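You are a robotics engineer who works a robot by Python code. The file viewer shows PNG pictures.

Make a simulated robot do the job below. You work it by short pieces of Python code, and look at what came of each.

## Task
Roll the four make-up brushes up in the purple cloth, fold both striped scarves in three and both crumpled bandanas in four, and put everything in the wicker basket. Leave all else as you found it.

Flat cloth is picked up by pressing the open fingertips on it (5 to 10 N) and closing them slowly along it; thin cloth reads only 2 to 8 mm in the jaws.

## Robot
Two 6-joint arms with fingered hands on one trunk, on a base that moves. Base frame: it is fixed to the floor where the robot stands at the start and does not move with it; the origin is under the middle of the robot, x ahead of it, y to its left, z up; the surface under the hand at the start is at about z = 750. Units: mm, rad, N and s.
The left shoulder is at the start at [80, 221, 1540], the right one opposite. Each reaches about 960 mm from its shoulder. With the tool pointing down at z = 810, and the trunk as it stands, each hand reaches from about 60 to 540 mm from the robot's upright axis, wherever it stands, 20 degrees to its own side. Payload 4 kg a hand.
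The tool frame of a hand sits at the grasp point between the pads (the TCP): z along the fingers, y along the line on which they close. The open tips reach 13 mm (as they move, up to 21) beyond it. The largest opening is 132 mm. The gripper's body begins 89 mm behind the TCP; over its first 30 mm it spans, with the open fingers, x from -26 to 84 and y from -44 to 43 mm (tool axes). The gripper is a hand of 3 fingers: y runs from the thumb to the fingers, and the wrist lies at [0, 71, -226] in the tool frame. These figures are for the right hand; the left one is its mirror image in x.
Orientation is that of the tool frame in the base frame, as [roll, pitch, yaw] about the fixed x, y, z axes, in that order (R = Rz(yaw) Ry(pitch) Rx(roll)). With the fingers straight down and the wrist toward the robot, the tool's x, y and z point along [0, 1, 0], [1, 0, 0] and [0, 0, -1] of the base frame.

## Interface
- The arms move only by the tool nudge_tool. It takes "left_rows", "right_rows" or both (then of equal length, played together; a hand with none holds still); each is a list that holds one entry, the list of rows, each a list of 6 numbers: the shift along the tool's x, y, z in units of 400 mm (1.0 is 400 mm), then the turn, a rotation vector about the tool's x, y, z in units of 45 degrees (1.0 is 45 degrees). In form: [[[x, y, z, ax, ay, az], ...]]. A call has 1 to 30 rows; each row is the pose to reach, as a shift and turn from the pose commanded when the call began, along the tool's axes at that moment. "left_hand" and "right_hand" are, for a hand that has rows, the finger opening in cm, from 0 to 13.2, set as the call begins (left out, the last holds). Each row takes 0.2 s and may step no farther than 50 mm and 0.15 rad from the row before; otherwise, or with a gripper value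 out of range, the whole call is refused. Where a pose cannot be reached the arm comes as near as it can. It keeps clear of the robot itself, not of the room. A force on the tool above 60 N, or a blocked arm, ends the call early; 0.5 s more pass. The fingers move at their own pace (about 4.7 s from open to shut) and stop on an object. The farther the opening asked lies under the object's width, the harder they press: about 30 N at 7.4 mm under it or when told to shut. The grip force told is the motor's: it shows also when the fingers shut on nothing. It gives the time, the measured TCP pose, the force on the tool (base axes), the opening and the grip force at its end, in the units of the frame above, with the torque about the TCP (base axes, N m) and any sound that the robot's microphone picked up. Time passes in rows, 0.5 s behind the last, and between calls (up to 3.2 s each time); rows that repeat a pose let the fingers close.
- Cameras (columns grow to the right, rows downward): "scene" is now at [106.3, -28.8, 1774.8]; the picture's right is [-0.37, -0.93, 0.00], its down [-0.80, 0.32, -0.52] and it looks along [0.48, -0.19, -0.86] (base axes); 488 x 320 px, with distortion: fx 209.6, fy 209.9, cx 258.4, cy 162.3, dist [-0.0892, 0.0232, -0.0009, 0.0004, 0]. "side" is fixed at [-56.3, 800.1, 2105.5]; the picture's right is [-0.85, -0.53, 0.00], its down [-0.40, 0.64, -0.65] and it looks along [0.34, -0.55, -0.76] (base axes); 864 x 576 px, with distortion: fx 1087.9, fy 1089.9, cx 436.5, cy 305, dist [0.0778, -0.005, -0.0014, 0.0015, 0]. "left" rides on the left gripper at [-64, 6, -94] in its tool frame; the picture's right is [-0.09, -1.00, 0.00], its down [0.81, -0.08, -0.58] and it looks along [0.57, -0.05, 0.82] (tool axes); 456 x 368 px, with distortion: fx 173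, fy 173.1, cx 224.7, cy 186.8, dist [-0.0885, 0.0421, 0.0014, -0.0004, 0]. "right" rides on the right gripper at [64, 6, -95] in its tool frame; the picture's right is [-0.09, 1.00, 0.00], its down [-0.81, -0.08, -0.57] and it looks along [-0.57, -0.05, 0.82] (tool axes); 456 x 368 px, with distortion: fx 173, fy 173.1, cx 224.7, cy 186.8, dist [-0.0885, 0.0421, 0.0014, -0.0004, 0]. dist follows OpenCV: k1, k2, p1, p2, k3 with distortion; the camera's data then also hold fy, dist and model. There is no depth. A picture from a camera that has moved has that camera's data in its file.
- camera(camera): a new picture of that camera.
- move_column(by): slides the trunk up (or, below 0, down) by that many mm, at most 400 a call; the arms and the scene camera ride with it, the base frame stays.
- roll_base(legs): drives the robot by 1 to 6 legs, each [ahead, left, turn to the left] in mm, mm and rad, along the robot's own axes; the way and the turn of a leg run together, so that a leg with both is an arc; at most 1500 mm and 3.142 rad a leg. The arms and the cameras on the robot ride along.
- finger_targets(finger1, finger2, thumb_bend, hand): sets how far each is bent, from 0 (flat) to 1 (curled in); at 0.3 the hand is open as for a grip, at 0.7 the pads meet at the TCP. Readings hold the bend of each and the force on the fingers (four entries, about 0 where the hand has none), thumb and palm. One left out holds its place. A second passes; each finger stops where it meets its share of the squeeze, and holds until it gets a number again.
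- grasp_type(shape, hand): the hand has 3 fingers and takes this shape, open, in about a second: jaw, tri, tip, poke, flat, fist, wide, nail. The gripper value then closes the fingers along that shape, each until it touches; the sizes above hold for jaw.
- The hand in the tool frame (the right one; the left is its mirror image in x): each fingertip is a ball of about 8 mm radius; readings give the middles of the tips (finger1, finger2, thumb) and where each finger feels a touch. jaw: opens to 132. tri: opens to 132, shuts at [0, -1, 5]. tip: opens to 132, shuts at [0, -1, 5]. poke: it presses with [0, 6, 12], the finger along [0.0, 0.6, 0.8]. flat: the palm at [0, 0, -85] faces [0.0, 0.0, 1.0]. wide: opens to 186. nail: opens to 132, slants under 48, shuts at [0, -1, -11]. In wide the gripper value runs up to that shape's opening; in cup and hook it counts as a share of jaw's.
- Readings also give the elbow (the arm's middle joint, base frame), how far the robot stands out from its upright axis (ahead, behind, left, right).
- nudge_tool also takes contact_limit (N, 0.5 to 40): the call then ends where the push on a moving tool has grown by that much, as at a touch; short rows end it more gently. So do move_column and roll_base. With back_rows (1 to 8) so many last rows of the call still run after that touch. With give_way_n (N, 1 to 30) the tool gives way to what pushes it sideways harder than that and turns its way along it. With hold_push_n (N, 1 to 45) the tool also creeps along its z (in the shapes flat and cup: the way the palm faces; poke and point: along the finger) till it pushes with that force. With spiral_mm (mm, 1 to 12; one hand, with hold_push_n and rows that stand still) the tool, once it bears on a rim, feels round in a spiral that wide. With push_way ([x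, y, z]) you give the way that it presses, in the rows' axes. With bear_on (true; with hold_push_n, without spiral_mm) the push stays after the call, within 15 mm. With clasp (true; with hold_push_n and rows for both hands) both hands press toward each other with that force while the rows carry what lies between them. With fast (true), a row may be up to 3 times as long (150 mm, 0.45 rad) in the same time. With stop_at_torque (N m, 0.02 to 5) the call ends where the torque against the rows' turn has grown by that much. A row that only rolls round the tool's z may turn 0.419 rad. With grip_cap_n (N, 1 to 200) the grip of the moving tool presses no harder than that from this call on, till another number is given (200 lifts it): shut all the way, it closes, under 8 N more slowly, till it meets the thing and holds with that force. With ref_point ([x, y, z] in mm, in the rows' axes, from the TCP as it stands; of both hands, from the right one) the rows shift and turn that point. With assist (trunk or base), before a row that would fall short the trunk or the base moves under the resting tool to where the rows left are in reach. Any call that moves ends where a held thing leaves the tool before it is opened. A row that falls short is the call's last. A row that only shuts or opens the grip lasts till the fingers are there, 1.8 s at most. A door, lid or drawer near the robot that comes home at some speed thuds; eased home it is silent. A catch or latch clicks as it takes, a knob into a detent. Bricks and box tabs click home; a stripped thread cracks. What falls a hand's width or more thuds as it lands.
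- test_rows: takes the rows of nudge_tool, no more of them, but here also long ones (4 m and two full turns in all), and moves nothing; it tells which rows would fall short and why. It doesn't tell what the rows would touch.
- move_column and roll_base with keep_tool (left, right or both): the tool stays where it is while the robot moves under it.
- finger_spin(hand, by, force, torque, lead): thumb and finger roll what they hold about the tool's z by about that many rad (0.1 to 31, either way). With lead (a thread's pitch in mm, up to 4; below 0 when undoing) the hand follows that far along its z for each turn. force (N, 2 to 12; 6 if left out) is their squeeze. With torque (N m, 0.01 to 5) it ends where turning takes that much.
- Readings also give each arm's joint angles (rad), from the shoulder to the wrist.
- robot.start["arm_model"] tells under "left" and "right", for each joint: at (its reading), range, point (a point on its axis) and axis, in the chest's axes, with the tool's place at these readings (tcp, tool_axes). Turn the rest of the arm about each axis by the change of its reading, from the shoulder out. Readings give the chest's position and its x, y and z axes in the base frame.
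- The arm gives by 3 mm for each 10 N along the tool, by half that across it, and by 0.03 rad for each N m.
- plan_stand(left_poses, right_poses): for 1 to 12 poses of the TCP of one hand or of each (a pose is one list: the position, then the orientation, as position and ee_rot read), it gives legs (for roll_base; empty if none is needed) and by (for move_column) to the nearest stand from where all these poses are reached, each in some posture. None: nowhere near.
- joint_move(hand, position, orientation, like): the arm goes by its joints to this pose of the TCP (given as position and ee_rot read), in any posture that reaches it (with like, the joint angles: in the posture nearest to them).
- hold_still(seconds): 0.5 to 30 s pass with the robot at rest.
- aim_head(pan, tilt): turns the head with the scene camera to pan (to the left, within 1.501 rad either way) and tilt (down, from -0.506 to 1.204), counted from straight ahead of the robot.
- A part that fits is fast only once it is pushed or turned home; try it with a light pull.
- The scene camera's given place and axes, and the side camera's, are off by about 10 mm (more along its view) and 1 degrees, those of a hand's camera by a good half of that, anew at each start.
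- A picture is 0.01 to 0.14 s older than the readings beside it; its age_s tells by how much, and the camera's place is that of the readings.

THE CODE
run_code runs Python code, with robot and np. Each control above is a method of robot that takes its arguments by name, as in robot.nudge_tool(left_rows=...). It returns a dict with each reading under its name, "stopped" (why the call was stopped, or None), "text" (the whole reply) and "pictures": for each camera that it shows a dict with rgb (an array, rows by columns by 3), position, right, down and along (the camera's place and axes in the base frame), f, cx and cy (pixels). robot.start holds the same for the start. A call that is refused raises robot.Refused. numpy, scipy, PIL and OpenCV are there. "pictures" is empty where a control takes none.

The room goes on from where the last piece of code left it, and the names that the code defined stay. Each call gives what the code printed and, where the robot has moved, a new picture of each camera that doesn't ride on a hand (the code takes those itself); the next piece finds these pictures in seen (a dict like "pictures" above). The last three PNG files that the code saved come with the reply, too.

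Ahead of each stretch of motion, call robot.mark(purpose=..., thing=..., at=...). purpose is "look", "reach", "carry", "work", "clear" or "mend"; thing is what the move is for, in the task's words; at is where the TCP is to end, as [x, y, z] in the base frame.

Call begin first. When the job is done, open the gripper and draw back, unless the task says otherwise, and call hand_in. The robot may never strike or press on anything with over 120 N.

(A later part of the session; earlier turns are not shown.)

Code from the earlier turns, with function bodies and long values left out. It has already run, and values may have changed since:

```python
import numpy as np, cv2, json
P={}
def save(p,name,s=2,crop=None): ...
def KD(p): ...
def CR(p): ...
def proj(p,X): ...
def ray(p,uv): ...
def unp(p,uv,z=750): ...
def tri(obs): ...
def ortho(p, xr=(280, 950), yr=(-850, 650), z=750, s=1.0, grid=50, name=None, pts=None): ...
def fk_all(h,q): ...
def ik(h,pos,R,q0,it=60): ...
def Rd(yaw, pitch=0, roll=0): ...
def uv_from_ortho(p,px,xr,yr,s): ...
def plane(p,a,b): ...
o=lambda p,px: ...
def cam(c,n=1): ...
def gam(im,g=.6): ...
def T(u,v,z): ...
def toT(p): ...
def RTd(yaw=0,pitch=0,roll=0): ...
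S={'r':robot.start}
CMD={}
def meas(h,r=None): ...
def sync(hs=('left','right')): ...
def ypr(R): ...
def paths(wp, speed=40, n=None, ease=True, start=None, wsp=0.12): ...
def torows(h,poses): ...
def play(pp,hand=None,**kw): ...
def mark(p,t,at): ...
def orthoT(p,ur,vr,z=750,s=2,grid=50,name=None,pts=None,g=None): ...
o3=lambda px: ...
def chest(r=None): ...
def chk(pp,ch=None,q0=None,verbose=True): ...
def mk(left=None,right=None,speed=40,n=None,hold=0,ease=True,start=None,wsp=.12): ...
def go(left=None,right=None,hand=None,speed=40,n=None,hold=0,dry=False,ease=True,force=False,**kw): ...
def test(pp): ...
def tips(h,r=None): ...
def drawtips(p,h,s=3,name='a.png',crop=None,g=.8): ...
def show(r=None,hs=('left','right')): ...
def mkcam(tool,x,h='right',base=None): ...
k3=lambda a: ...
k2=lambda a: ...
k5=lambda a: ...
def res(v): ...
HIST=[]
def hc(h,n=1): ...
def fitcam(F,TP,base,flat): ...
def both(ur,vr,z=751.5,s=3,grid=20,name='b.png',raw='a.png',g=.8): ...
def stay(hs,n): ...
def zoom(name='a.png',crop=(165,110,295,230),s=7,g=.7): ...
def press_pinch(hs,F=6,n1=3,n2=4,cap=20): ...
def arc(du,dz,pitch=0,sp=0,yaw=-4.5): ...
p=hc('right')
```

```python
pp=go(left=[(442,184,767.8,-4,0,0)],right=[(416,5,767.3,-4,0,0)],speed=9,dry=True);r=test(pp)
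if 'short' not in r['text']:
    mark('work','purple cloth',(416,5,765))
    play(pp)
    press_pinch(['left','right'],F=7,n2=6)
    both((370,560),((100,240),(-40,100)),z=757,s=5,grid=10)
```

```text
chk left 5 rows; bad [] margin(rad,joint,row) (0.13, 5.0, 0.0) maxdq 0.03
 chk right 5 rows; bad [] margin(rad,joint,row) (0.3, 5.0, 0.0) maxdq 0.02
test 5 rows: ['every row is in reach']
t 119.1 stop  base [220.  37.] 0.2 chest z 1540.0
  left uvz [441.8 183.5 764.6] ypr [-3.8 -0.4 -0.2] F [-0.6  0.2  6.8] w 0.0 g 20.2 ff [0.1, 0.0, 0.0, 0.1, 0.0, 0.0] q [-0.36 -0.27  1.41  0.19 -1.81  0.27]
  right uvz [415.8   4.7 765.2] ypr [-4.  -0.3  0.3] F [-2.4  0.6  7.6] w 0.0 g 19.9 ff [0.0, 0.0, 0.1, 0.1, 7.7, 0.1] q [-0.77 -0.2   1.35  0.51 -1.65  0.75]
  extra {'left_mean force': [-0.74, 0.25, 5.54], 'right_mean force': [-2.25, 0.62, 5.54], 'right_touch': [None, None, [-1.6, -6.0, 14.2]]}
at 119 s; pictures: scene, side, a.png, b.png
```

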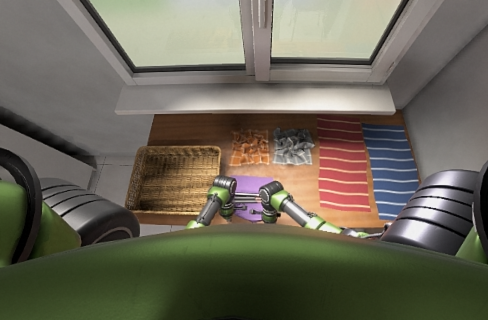

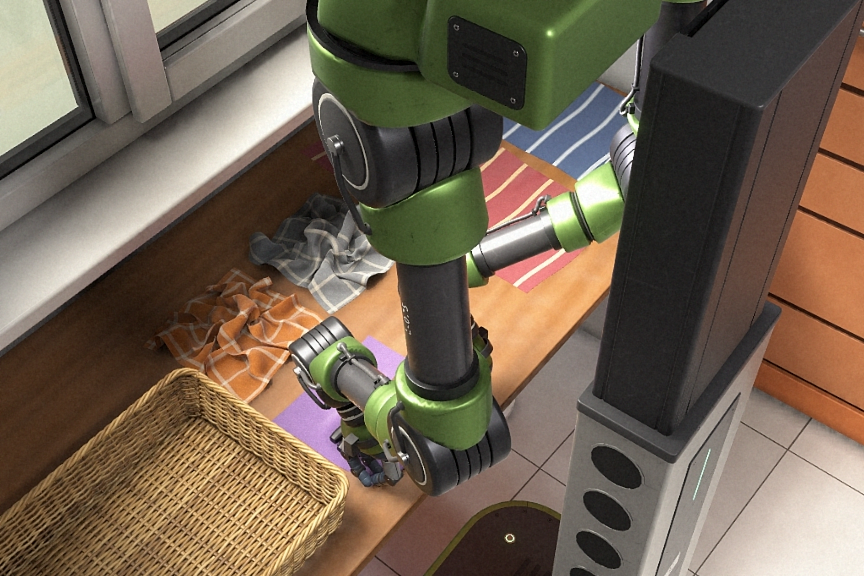

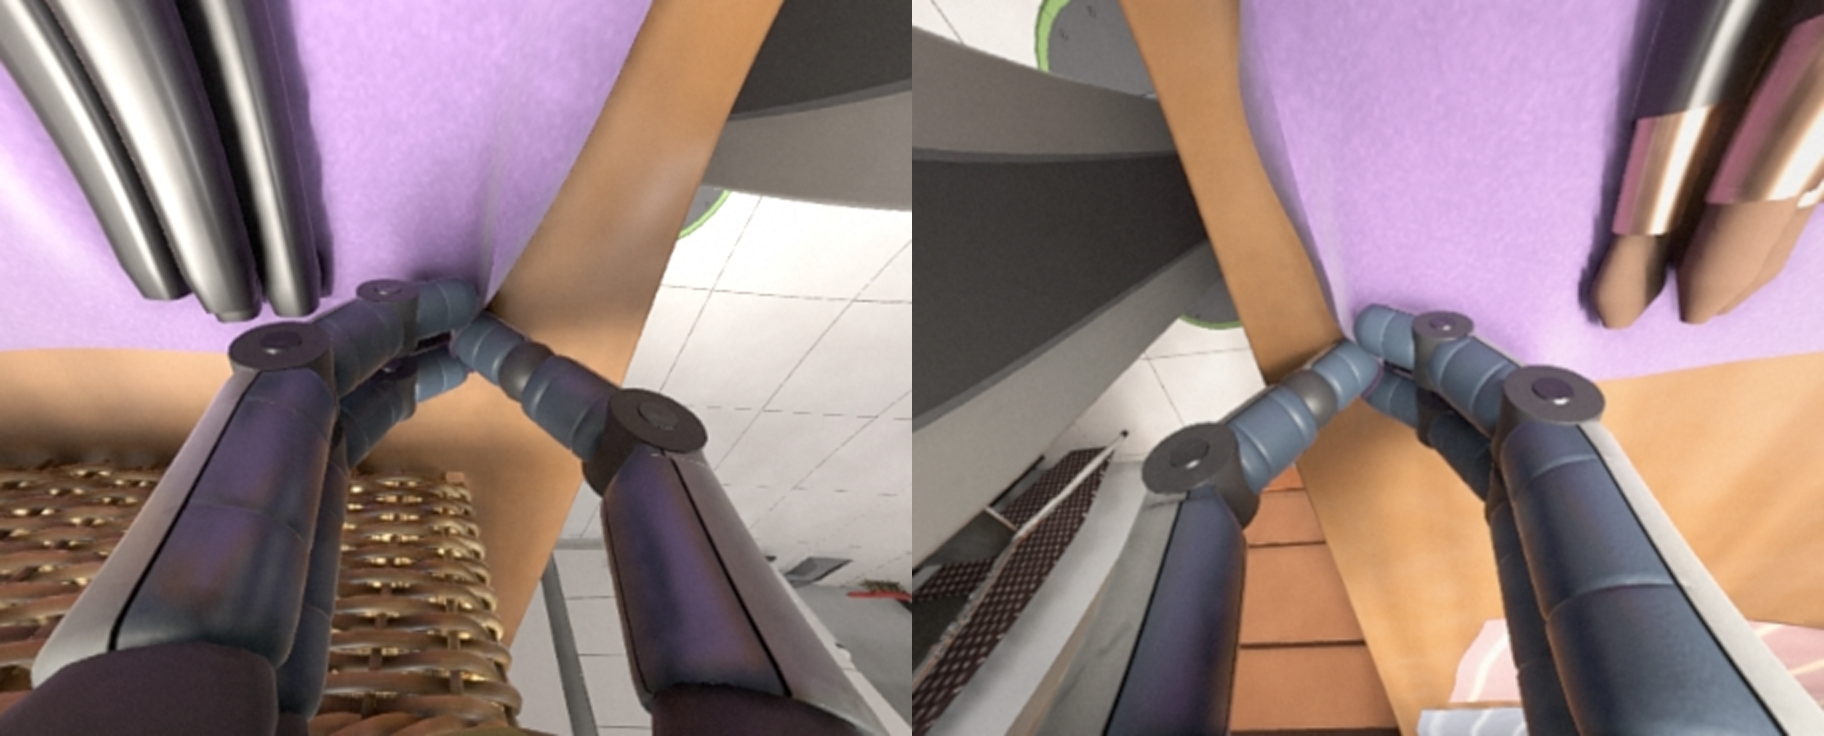

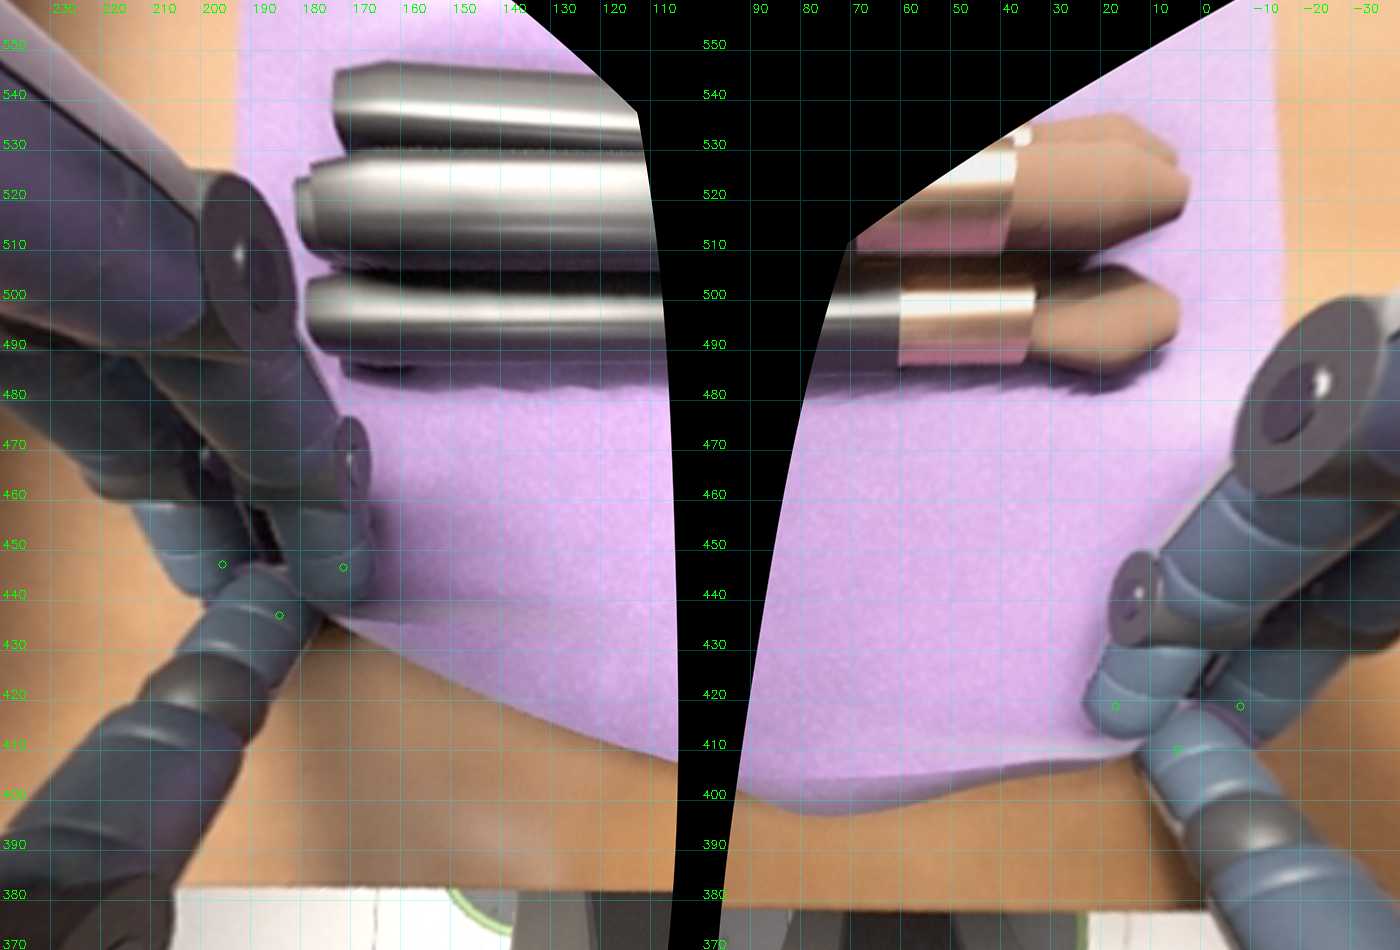

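```python
uL=uR=487
Lw=[(-38,27),(-20,43),(0,50),(16,49)];Rw=[(-60,35),(-32,60),(0,68),(26,62)]
go(left=[(uL+a,184,756+b,-3,p_,0) for (a,b),p_ in zip(Lw,(0,1,1,0))],right=[(uR+a,4.5,756+b,-3,p_,0) for (a,b),p_ in zip(Rw,(0,1,1,0))],speed=14);show()
both((440,580),((100,240),(-40,100)),z=780,s=5,grid=10)
```

```text
t 121.6 stop  base [220.  37.] 0.2 chest z 1540.0
  left uvz [503.5 184.4 804.6] ypr [-3.2  0.4  0.2] F [-1.2  0.3 -0.5] w 0.0 g 20.1 ff [0.1, 0.0, 0.0, 0.0, 0.0, 0.0] q [-0.29 -0.19  1.47  0.16 -1.96  0.24]
  right uvz [513.6   4.4 817.7] ypr [-3.   0.4  0.1] F [-1.  -0.1 -0.3] w 0.0 g 20.3 ff [0.1, 0.1, 0.1, 0.0, 0.1, 0.0] q [-0.57 -0.07  1.4   0.41 -1.89  0.64]
at 122 s; pictures: scene, side, a.png, b.png
```

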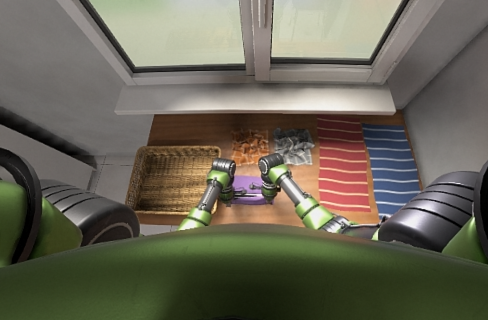

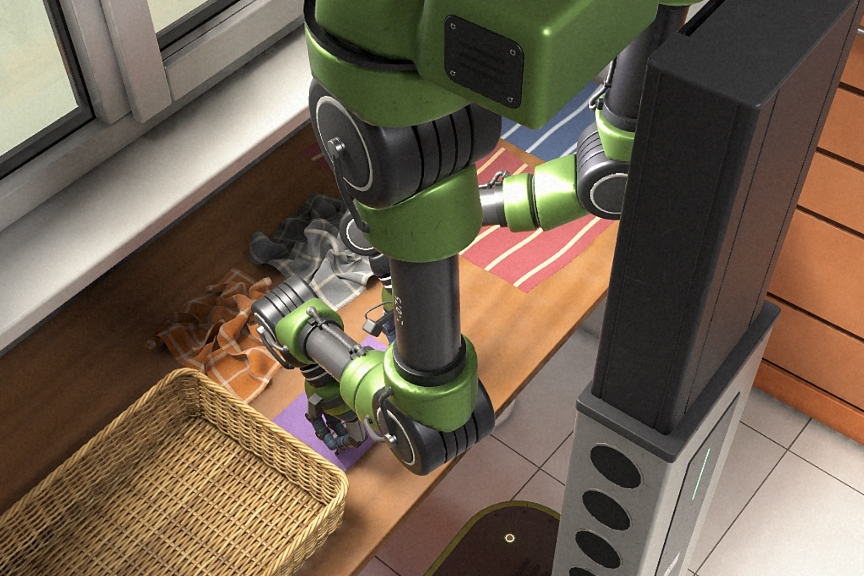

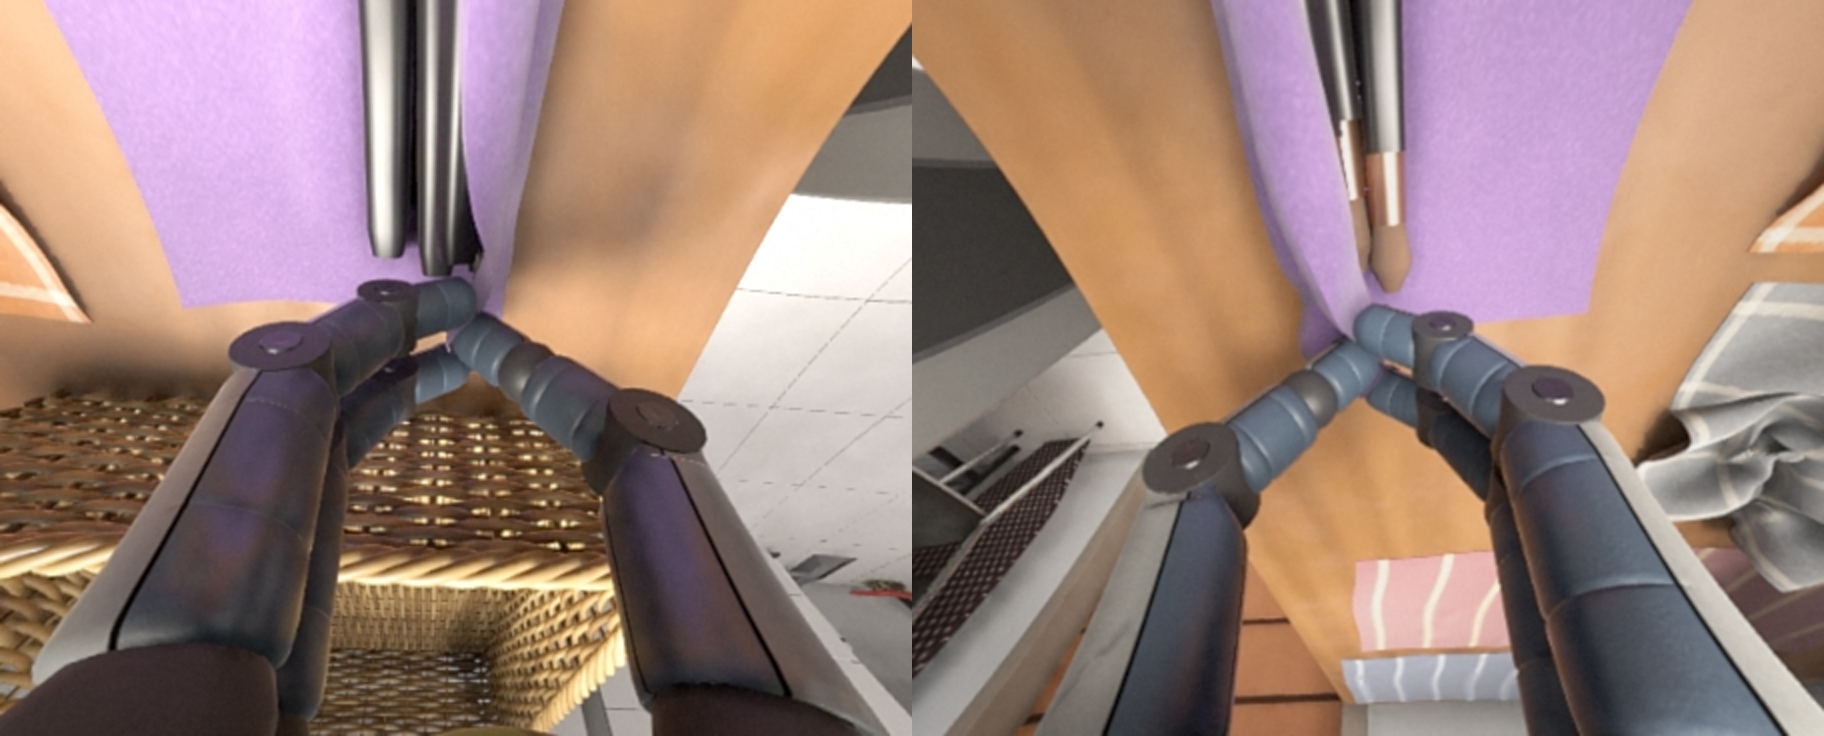

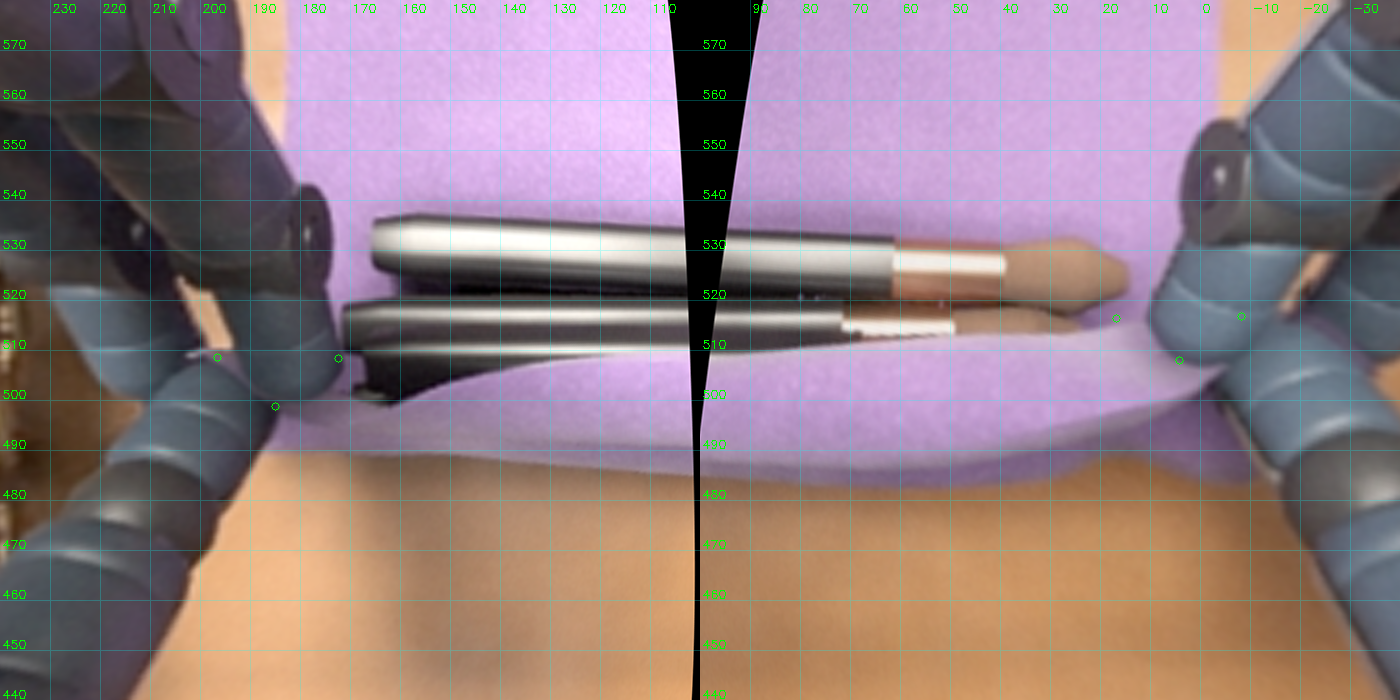

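```python
Lw=[(25,45),(31,40)];Rw=[(43,52),(55,37)]
go(left=[(uL+a,183.5,756+b,-3,p_,0) for (a,b),p_ in zip(Lw,(-2,-4))],right=[(uR+a,5,756+b,-3,p_,0) for (a,b),p_ in zip(Rw,(-3,-6))],speed=10);show()
both((440,580),((100,240),(-40,100)),z=778,s=5,grid=10)
```

```text
t 123.2 stop  base [220.  37.] 0.2 chest z 1540.0
  left uvz [518.  183.9 795.5] ypr [-3.2 -3.7  0.1] F [-0.4  0.1  0.3] w 0.0 g 20.0 ff [0.1, 0.0, 0.1, 0.1, 0.0, 0.0] q [-0.26 -0.1   1.34  0.16 -1.99  0.21]
  right uvz [542.5   4.8 792.5] ypr [-3.1 -5.7  0. ] F [-0.8  0.1 -0.2] w 0.0 g 20.3 ff [0.0, 0.0, 0.0, 0.0, 0.0, 0.0] q [-0.5   0.1   1.1   0.4  -1.89  0.55]
at 123 s; pictures: scene, side, a.png, b.png
```

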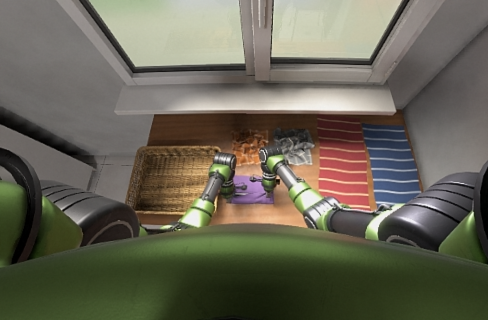

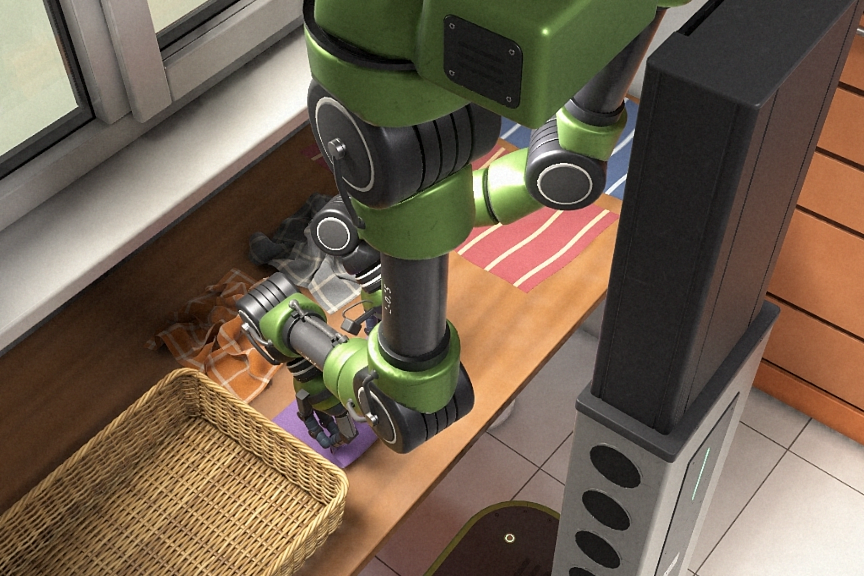

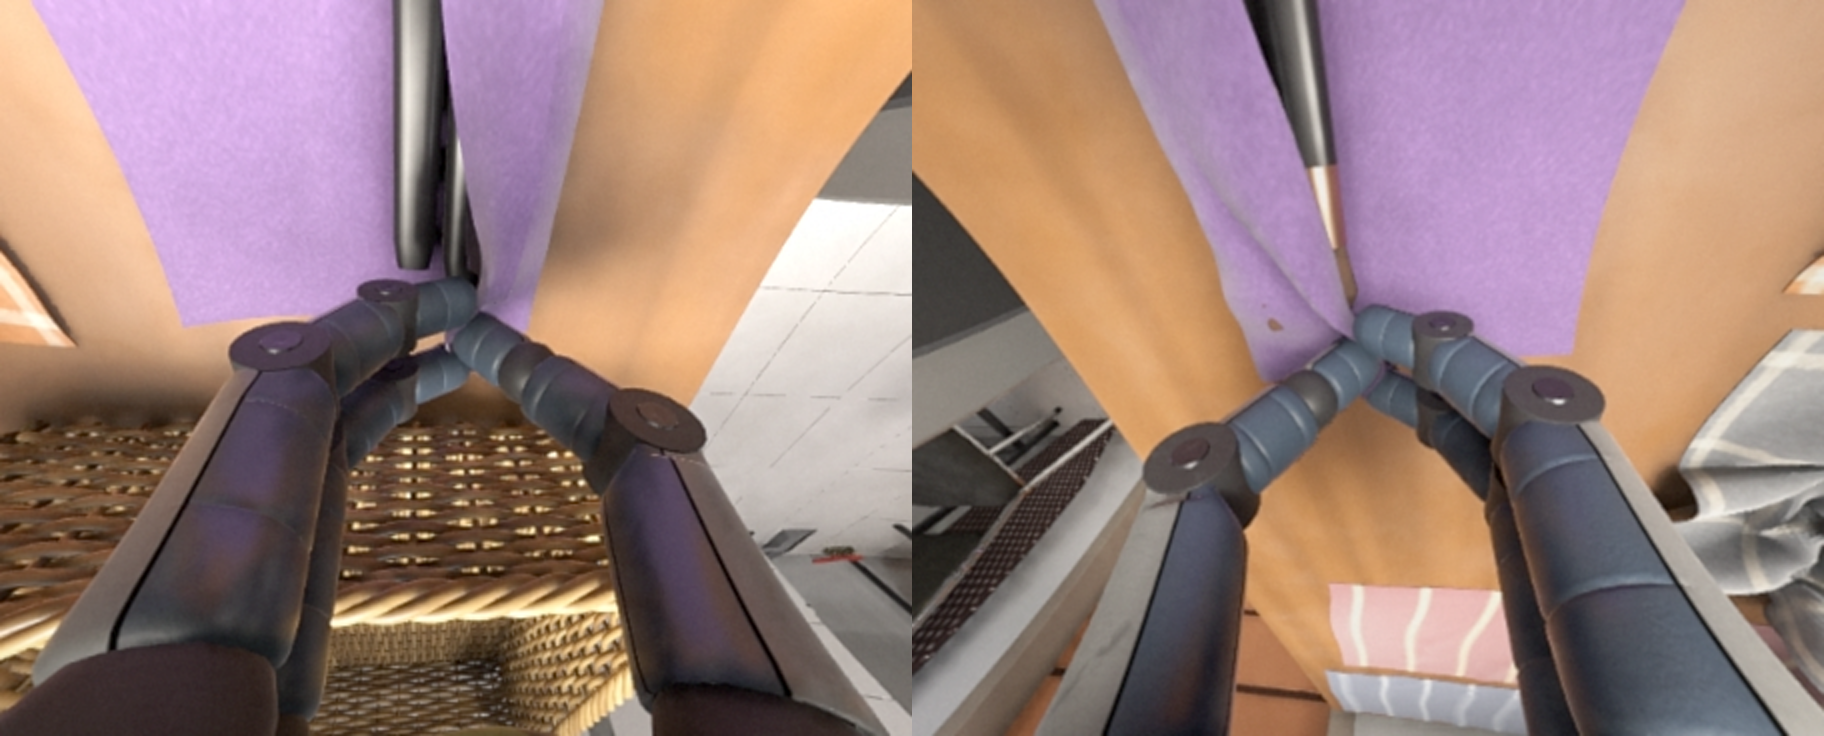

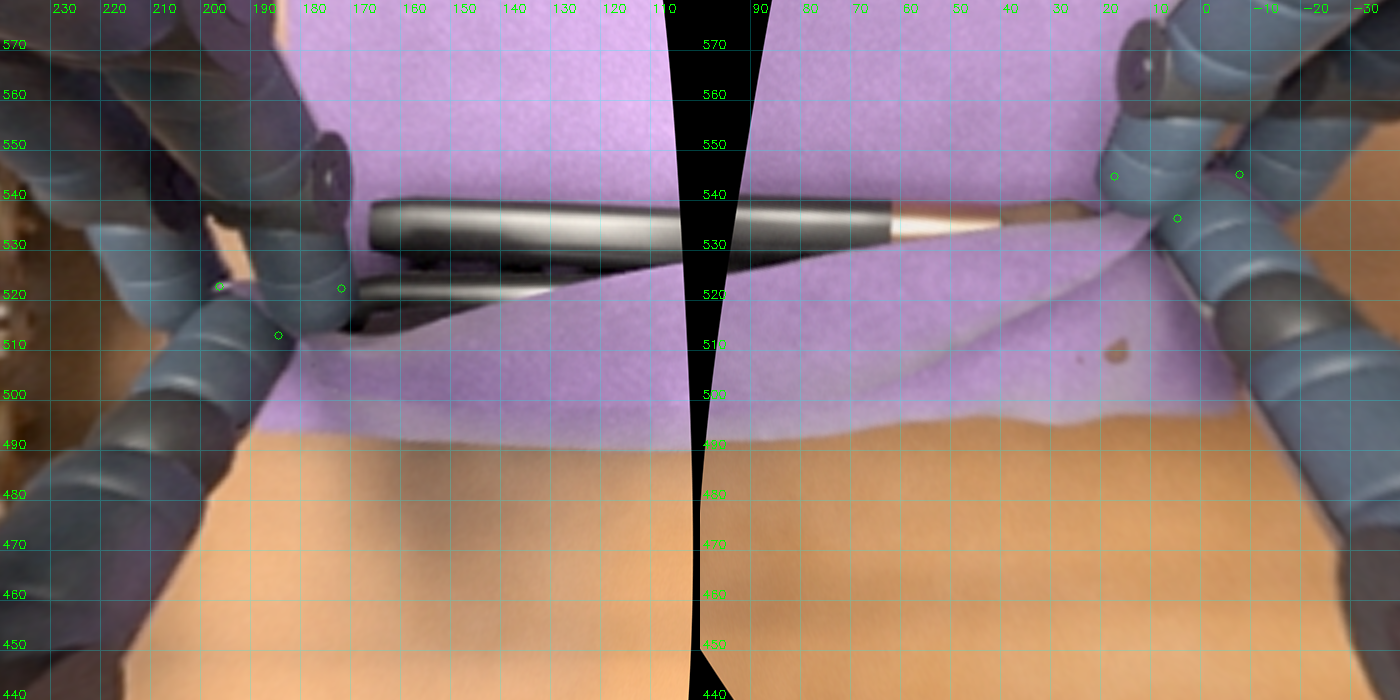

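```python
mark('clear','purple cloth',(520,186,812))
play(stay(['left'],2),hand={'left':22})
go(left=[(524,186,812,-3,0,0)],speed=10);show()
both((440,580),((100,240),(-40,100)),z=778,s=5,grid=10)
sd=cam('side',3);save(gam(sd['rgb'],.7),'c.png',10,(290,400,400,490))
```

```text
t 125.7 stop  base [220.  37.] 0.2 chest z 1540.0
  left uvz [524.1 186.5 811.4] ypr [-3.2 -0.   0. ] F [-0.6  0.4 -0.8] w 22.9 g 0.1 ff [0.0, 0.0, 0.0, 0.0, 0.0, 0.0] q [-0.26 -0.14  1.45  0.14 -1.99  0.21]
  right uvz [542.6   4.7 792.4] ypr [-3.1 -5.6  0. ] F [-0.9  0.2 -0.4] w 0.0 g 19.6 ff [0.0, 0.0, 0.0, 0.1, 0.0, 0.0] q [-0.5   0.1   1.1   0.4  -1.89  0.55]
at 126 s; pictures: scene, side, a.png, b.png, c.png
```

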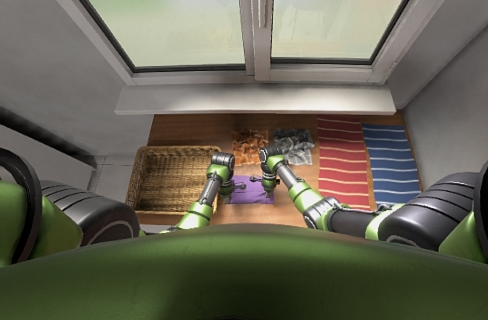

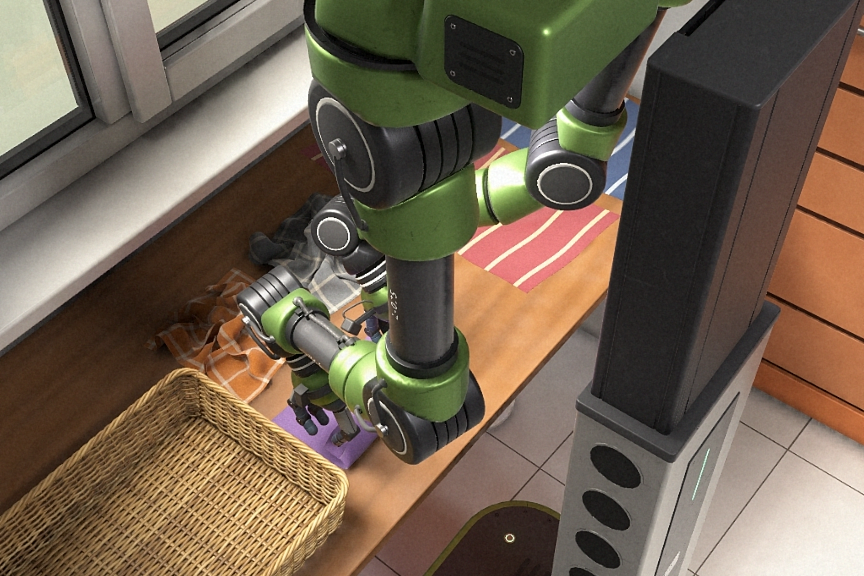

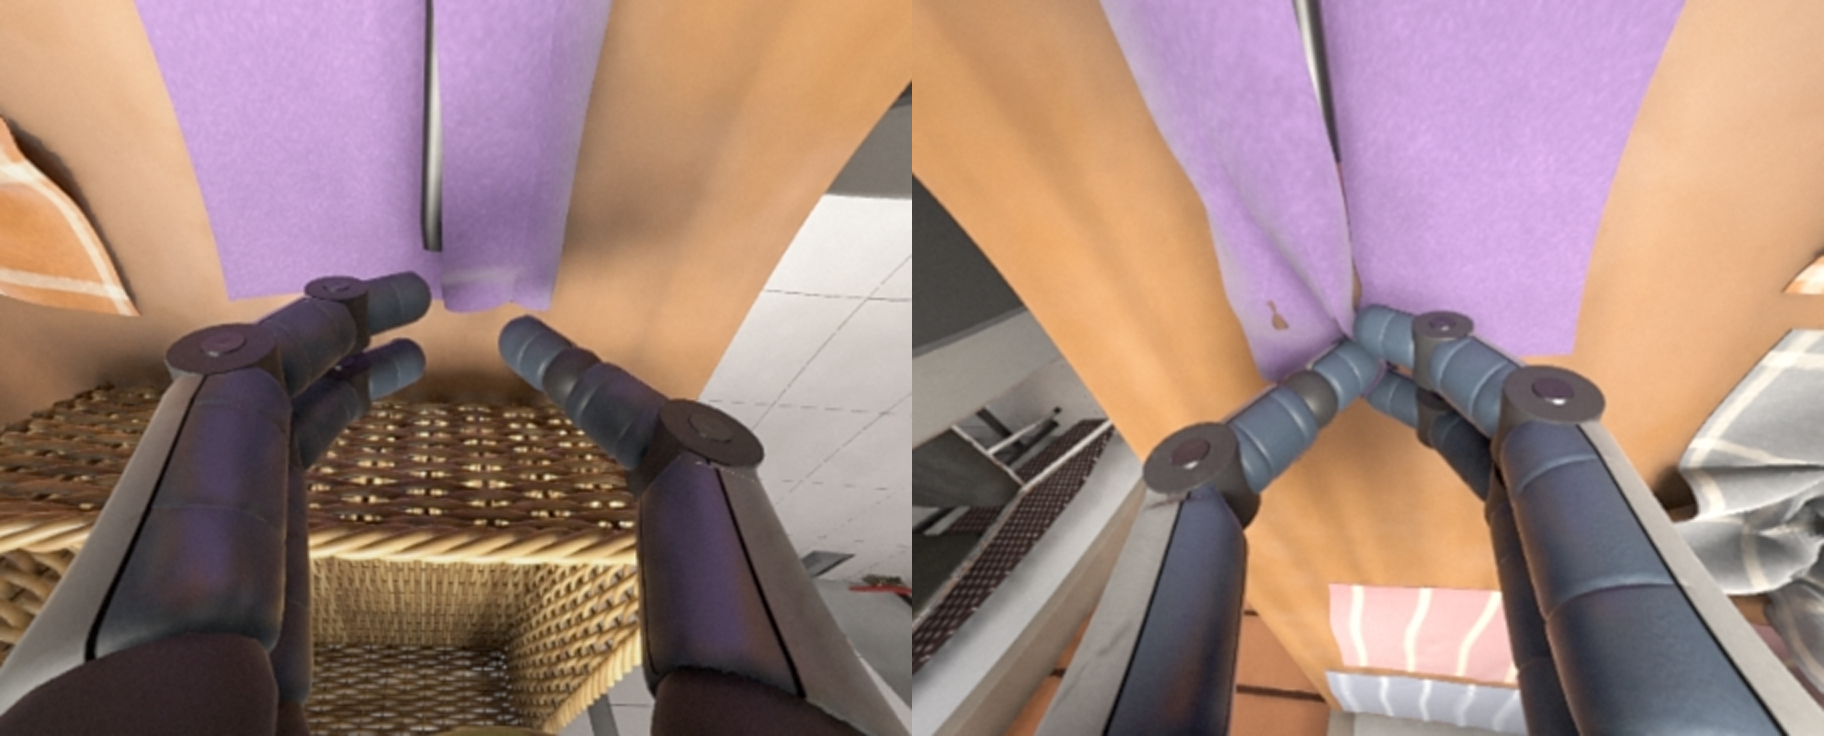

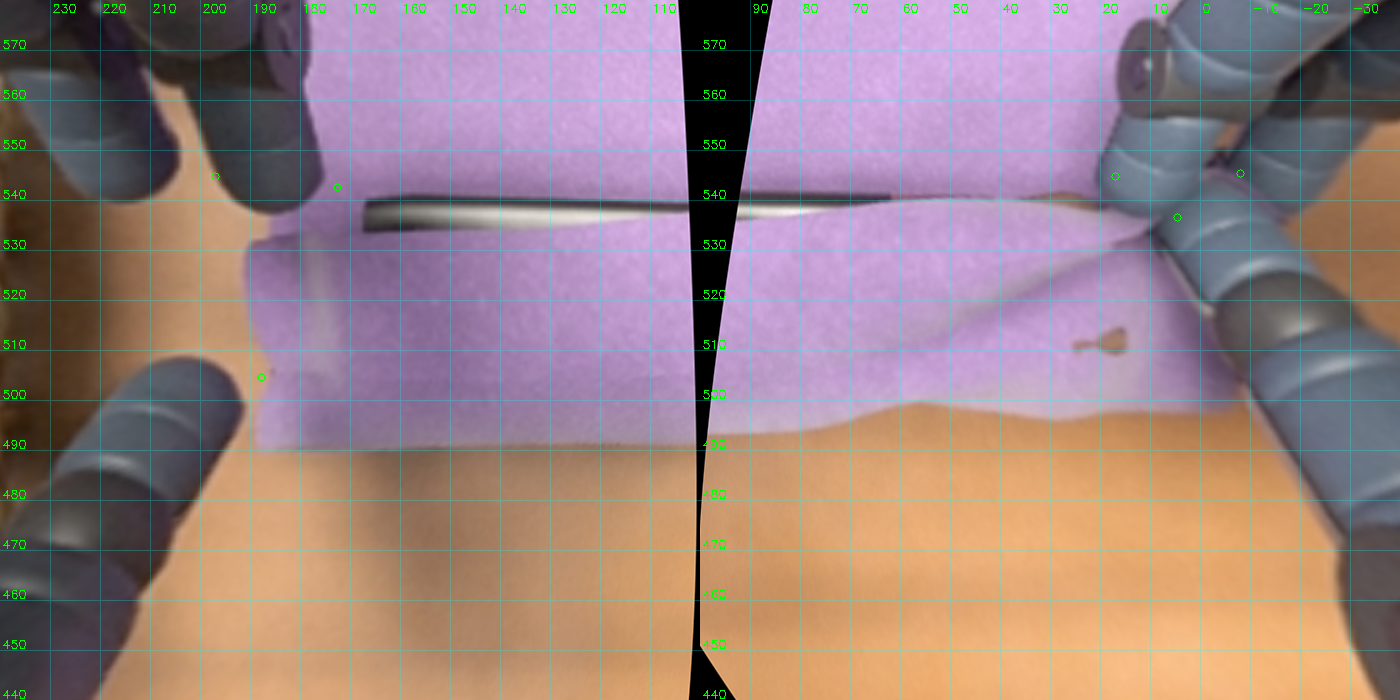

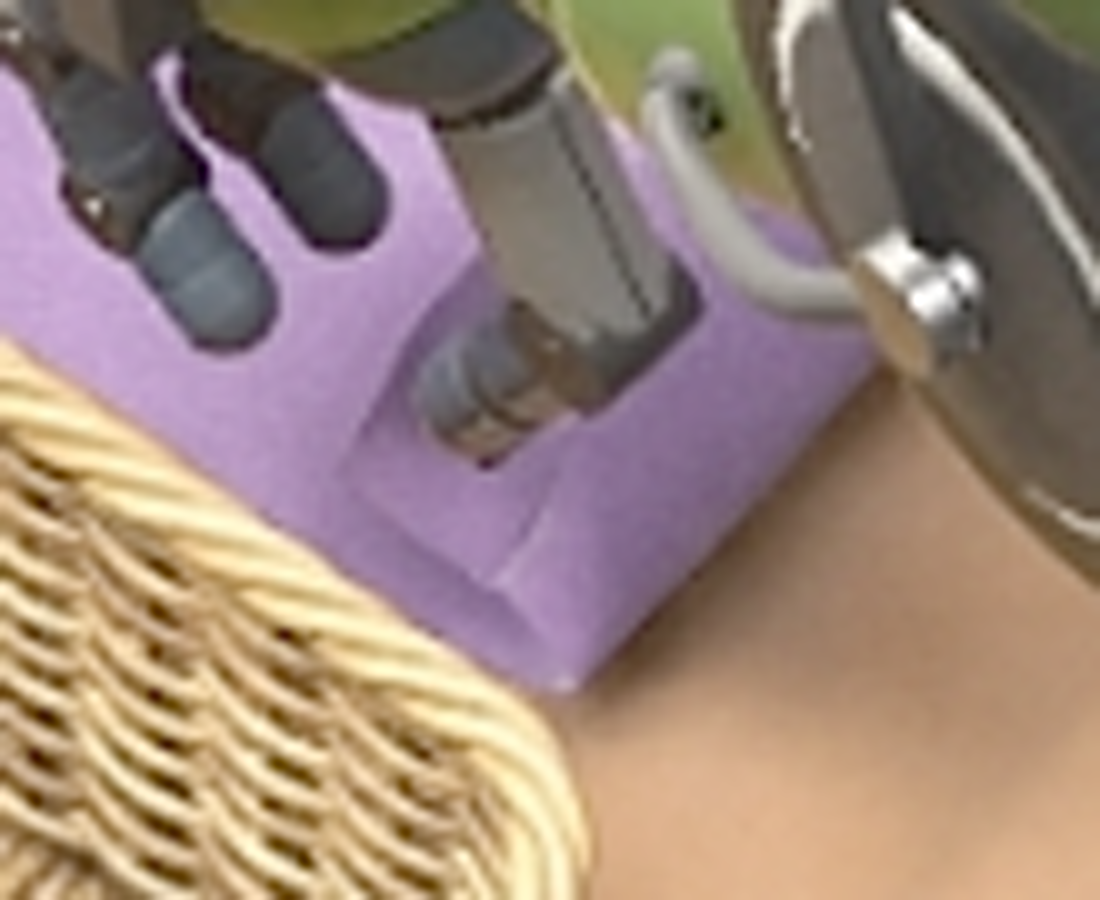

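```python
ks=lambda a:(290+a[0]/10-.5,400+a[1]/10-.5)
for nm,a,b in (('ear corner',(490,585),(512,302)),('nose corner',(342,478),(445,308)),('rear fold end',(568,690),(549,309))):
    X,e=tri([(sd,ks(a)),(P['left'],k2(b))]);print(nm,toT(X).round(1),e)
# b4's tail and tip in earlier hand pictures
for i,q in enumerate(HIST[-12:]): print(len(HIST)-12+i,q['hand'],toT(q['tool'][0]).round())
zoom('a.png',(130,0,350,200),4,g=1.6)
```

```text
ear corner [503.2 191.7 765.7] [array([0.5, 0. ]), array([-0.6,  0.4])]
nose corner [531.2 193.3 769.9] [array([-0.2, -0.1]), array([ 0.4, -0.2])]
rear fold end [484.9 196.2 761. ] [array([ 0.4, -0. ]), array([-0.6,  0.4])]
42 left [400. 205. 805.]
43 right [510.  91. 767.]
44 left [438. 185. 790.]
45 right [420.   6. 787.]
46 left [442. 184. 765.]
47 right [416.   5. 765.]
48 left [503. 184. 805.]
49 right [514.   4. 818.]
50 left [518. 184. 796.]
51 right [542.   5. 792.]
52 left [524. 186. 811.]
53 right [543.   5. 792.]
at 126 s; pictures: a.png
```

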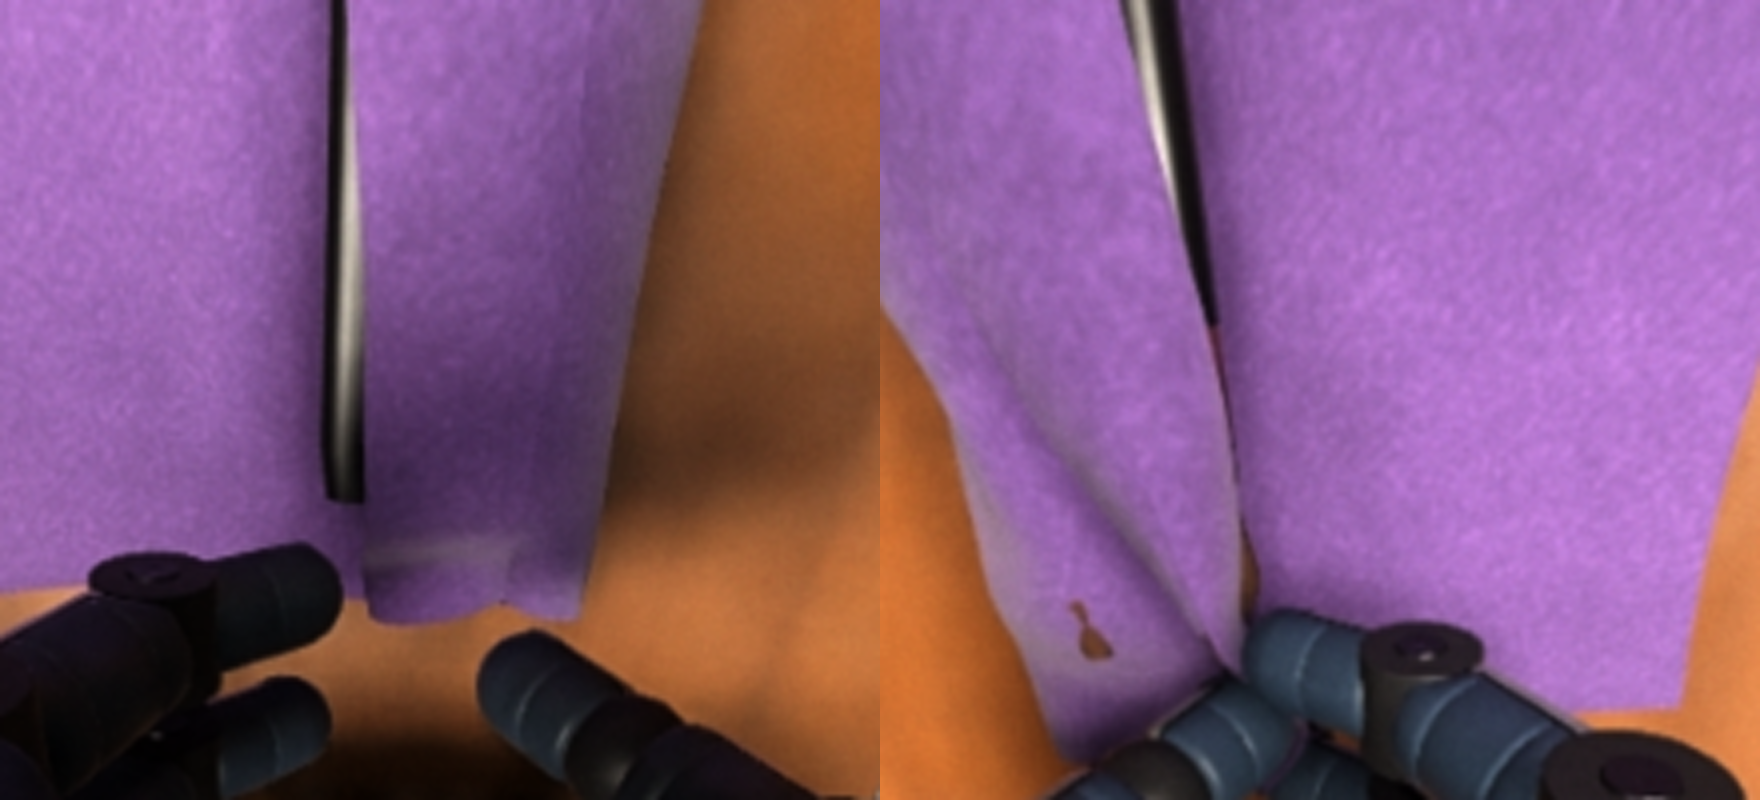

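```python
FLc=toT(unp(P['left'],k2((230,300)),752)[0]);FRc=toT(unp(P['right'],k2((660,355)),752)[0]);print(FLc,FRc)
def thumb_at(u,v,z,w,pitch,yaw=0):
    R=Rd(yaw,pitch);p=np.array([u,v,z])-R@np.array([0,-(w/2+8.5),5]);return (*p,yaw,pitch,0)
mark('clear','purple cloth',(620,0,805))
play(stay(['right'],2),hand={'right':22})
mark('work','purple cloth',thumb_at(482,125,790,36,14))
go(left=[(512,180,822,-2,6,0),thumb_at(480,140,806,36,14),thumb_at(481,125,790,36,14)],right=[(553,3,806,-3,0,0),(595,0,812,0,0,0),(622,0,803,0,0,0)],hand={'left':36,'right':26},speed=25);show()
both((440,660),((30,230),(-40,100)),z=778,s=4,grid=10)
```

```text
[636.02515056 200.76946128 752.        ] [622.83563995 -20.78340585 752.        ]
t 128.8 stop  base [220.  37.] 0.2 chest z 1540.0
  left uvz [505.3 125.7 800.1] ypr [ 0.1 13.9  0.1] F [-1.   0.3  1. ] w 35.9 g 0.1 ff [0.0, 0.0, 0.0, 0.0, 0.1, 0.0] q [-0.55 -0.26  1.55  0.23 -1.68  0.53]
  right uvz [ 6.221e+02 -4.000e-01  8.027e+02] ypr [ 0.1 -0.1  0.1] F [-1.1 -0.  -0.1] w 27.1 g 0.0 ff [0.0, 0.1, 0.0, 0.0, 0.0, 0.0] q [-0.43  0.23  0.98  0.29 -1.85  0.42]
at 129 s; pictures: scene, side, a.png, b.png
```

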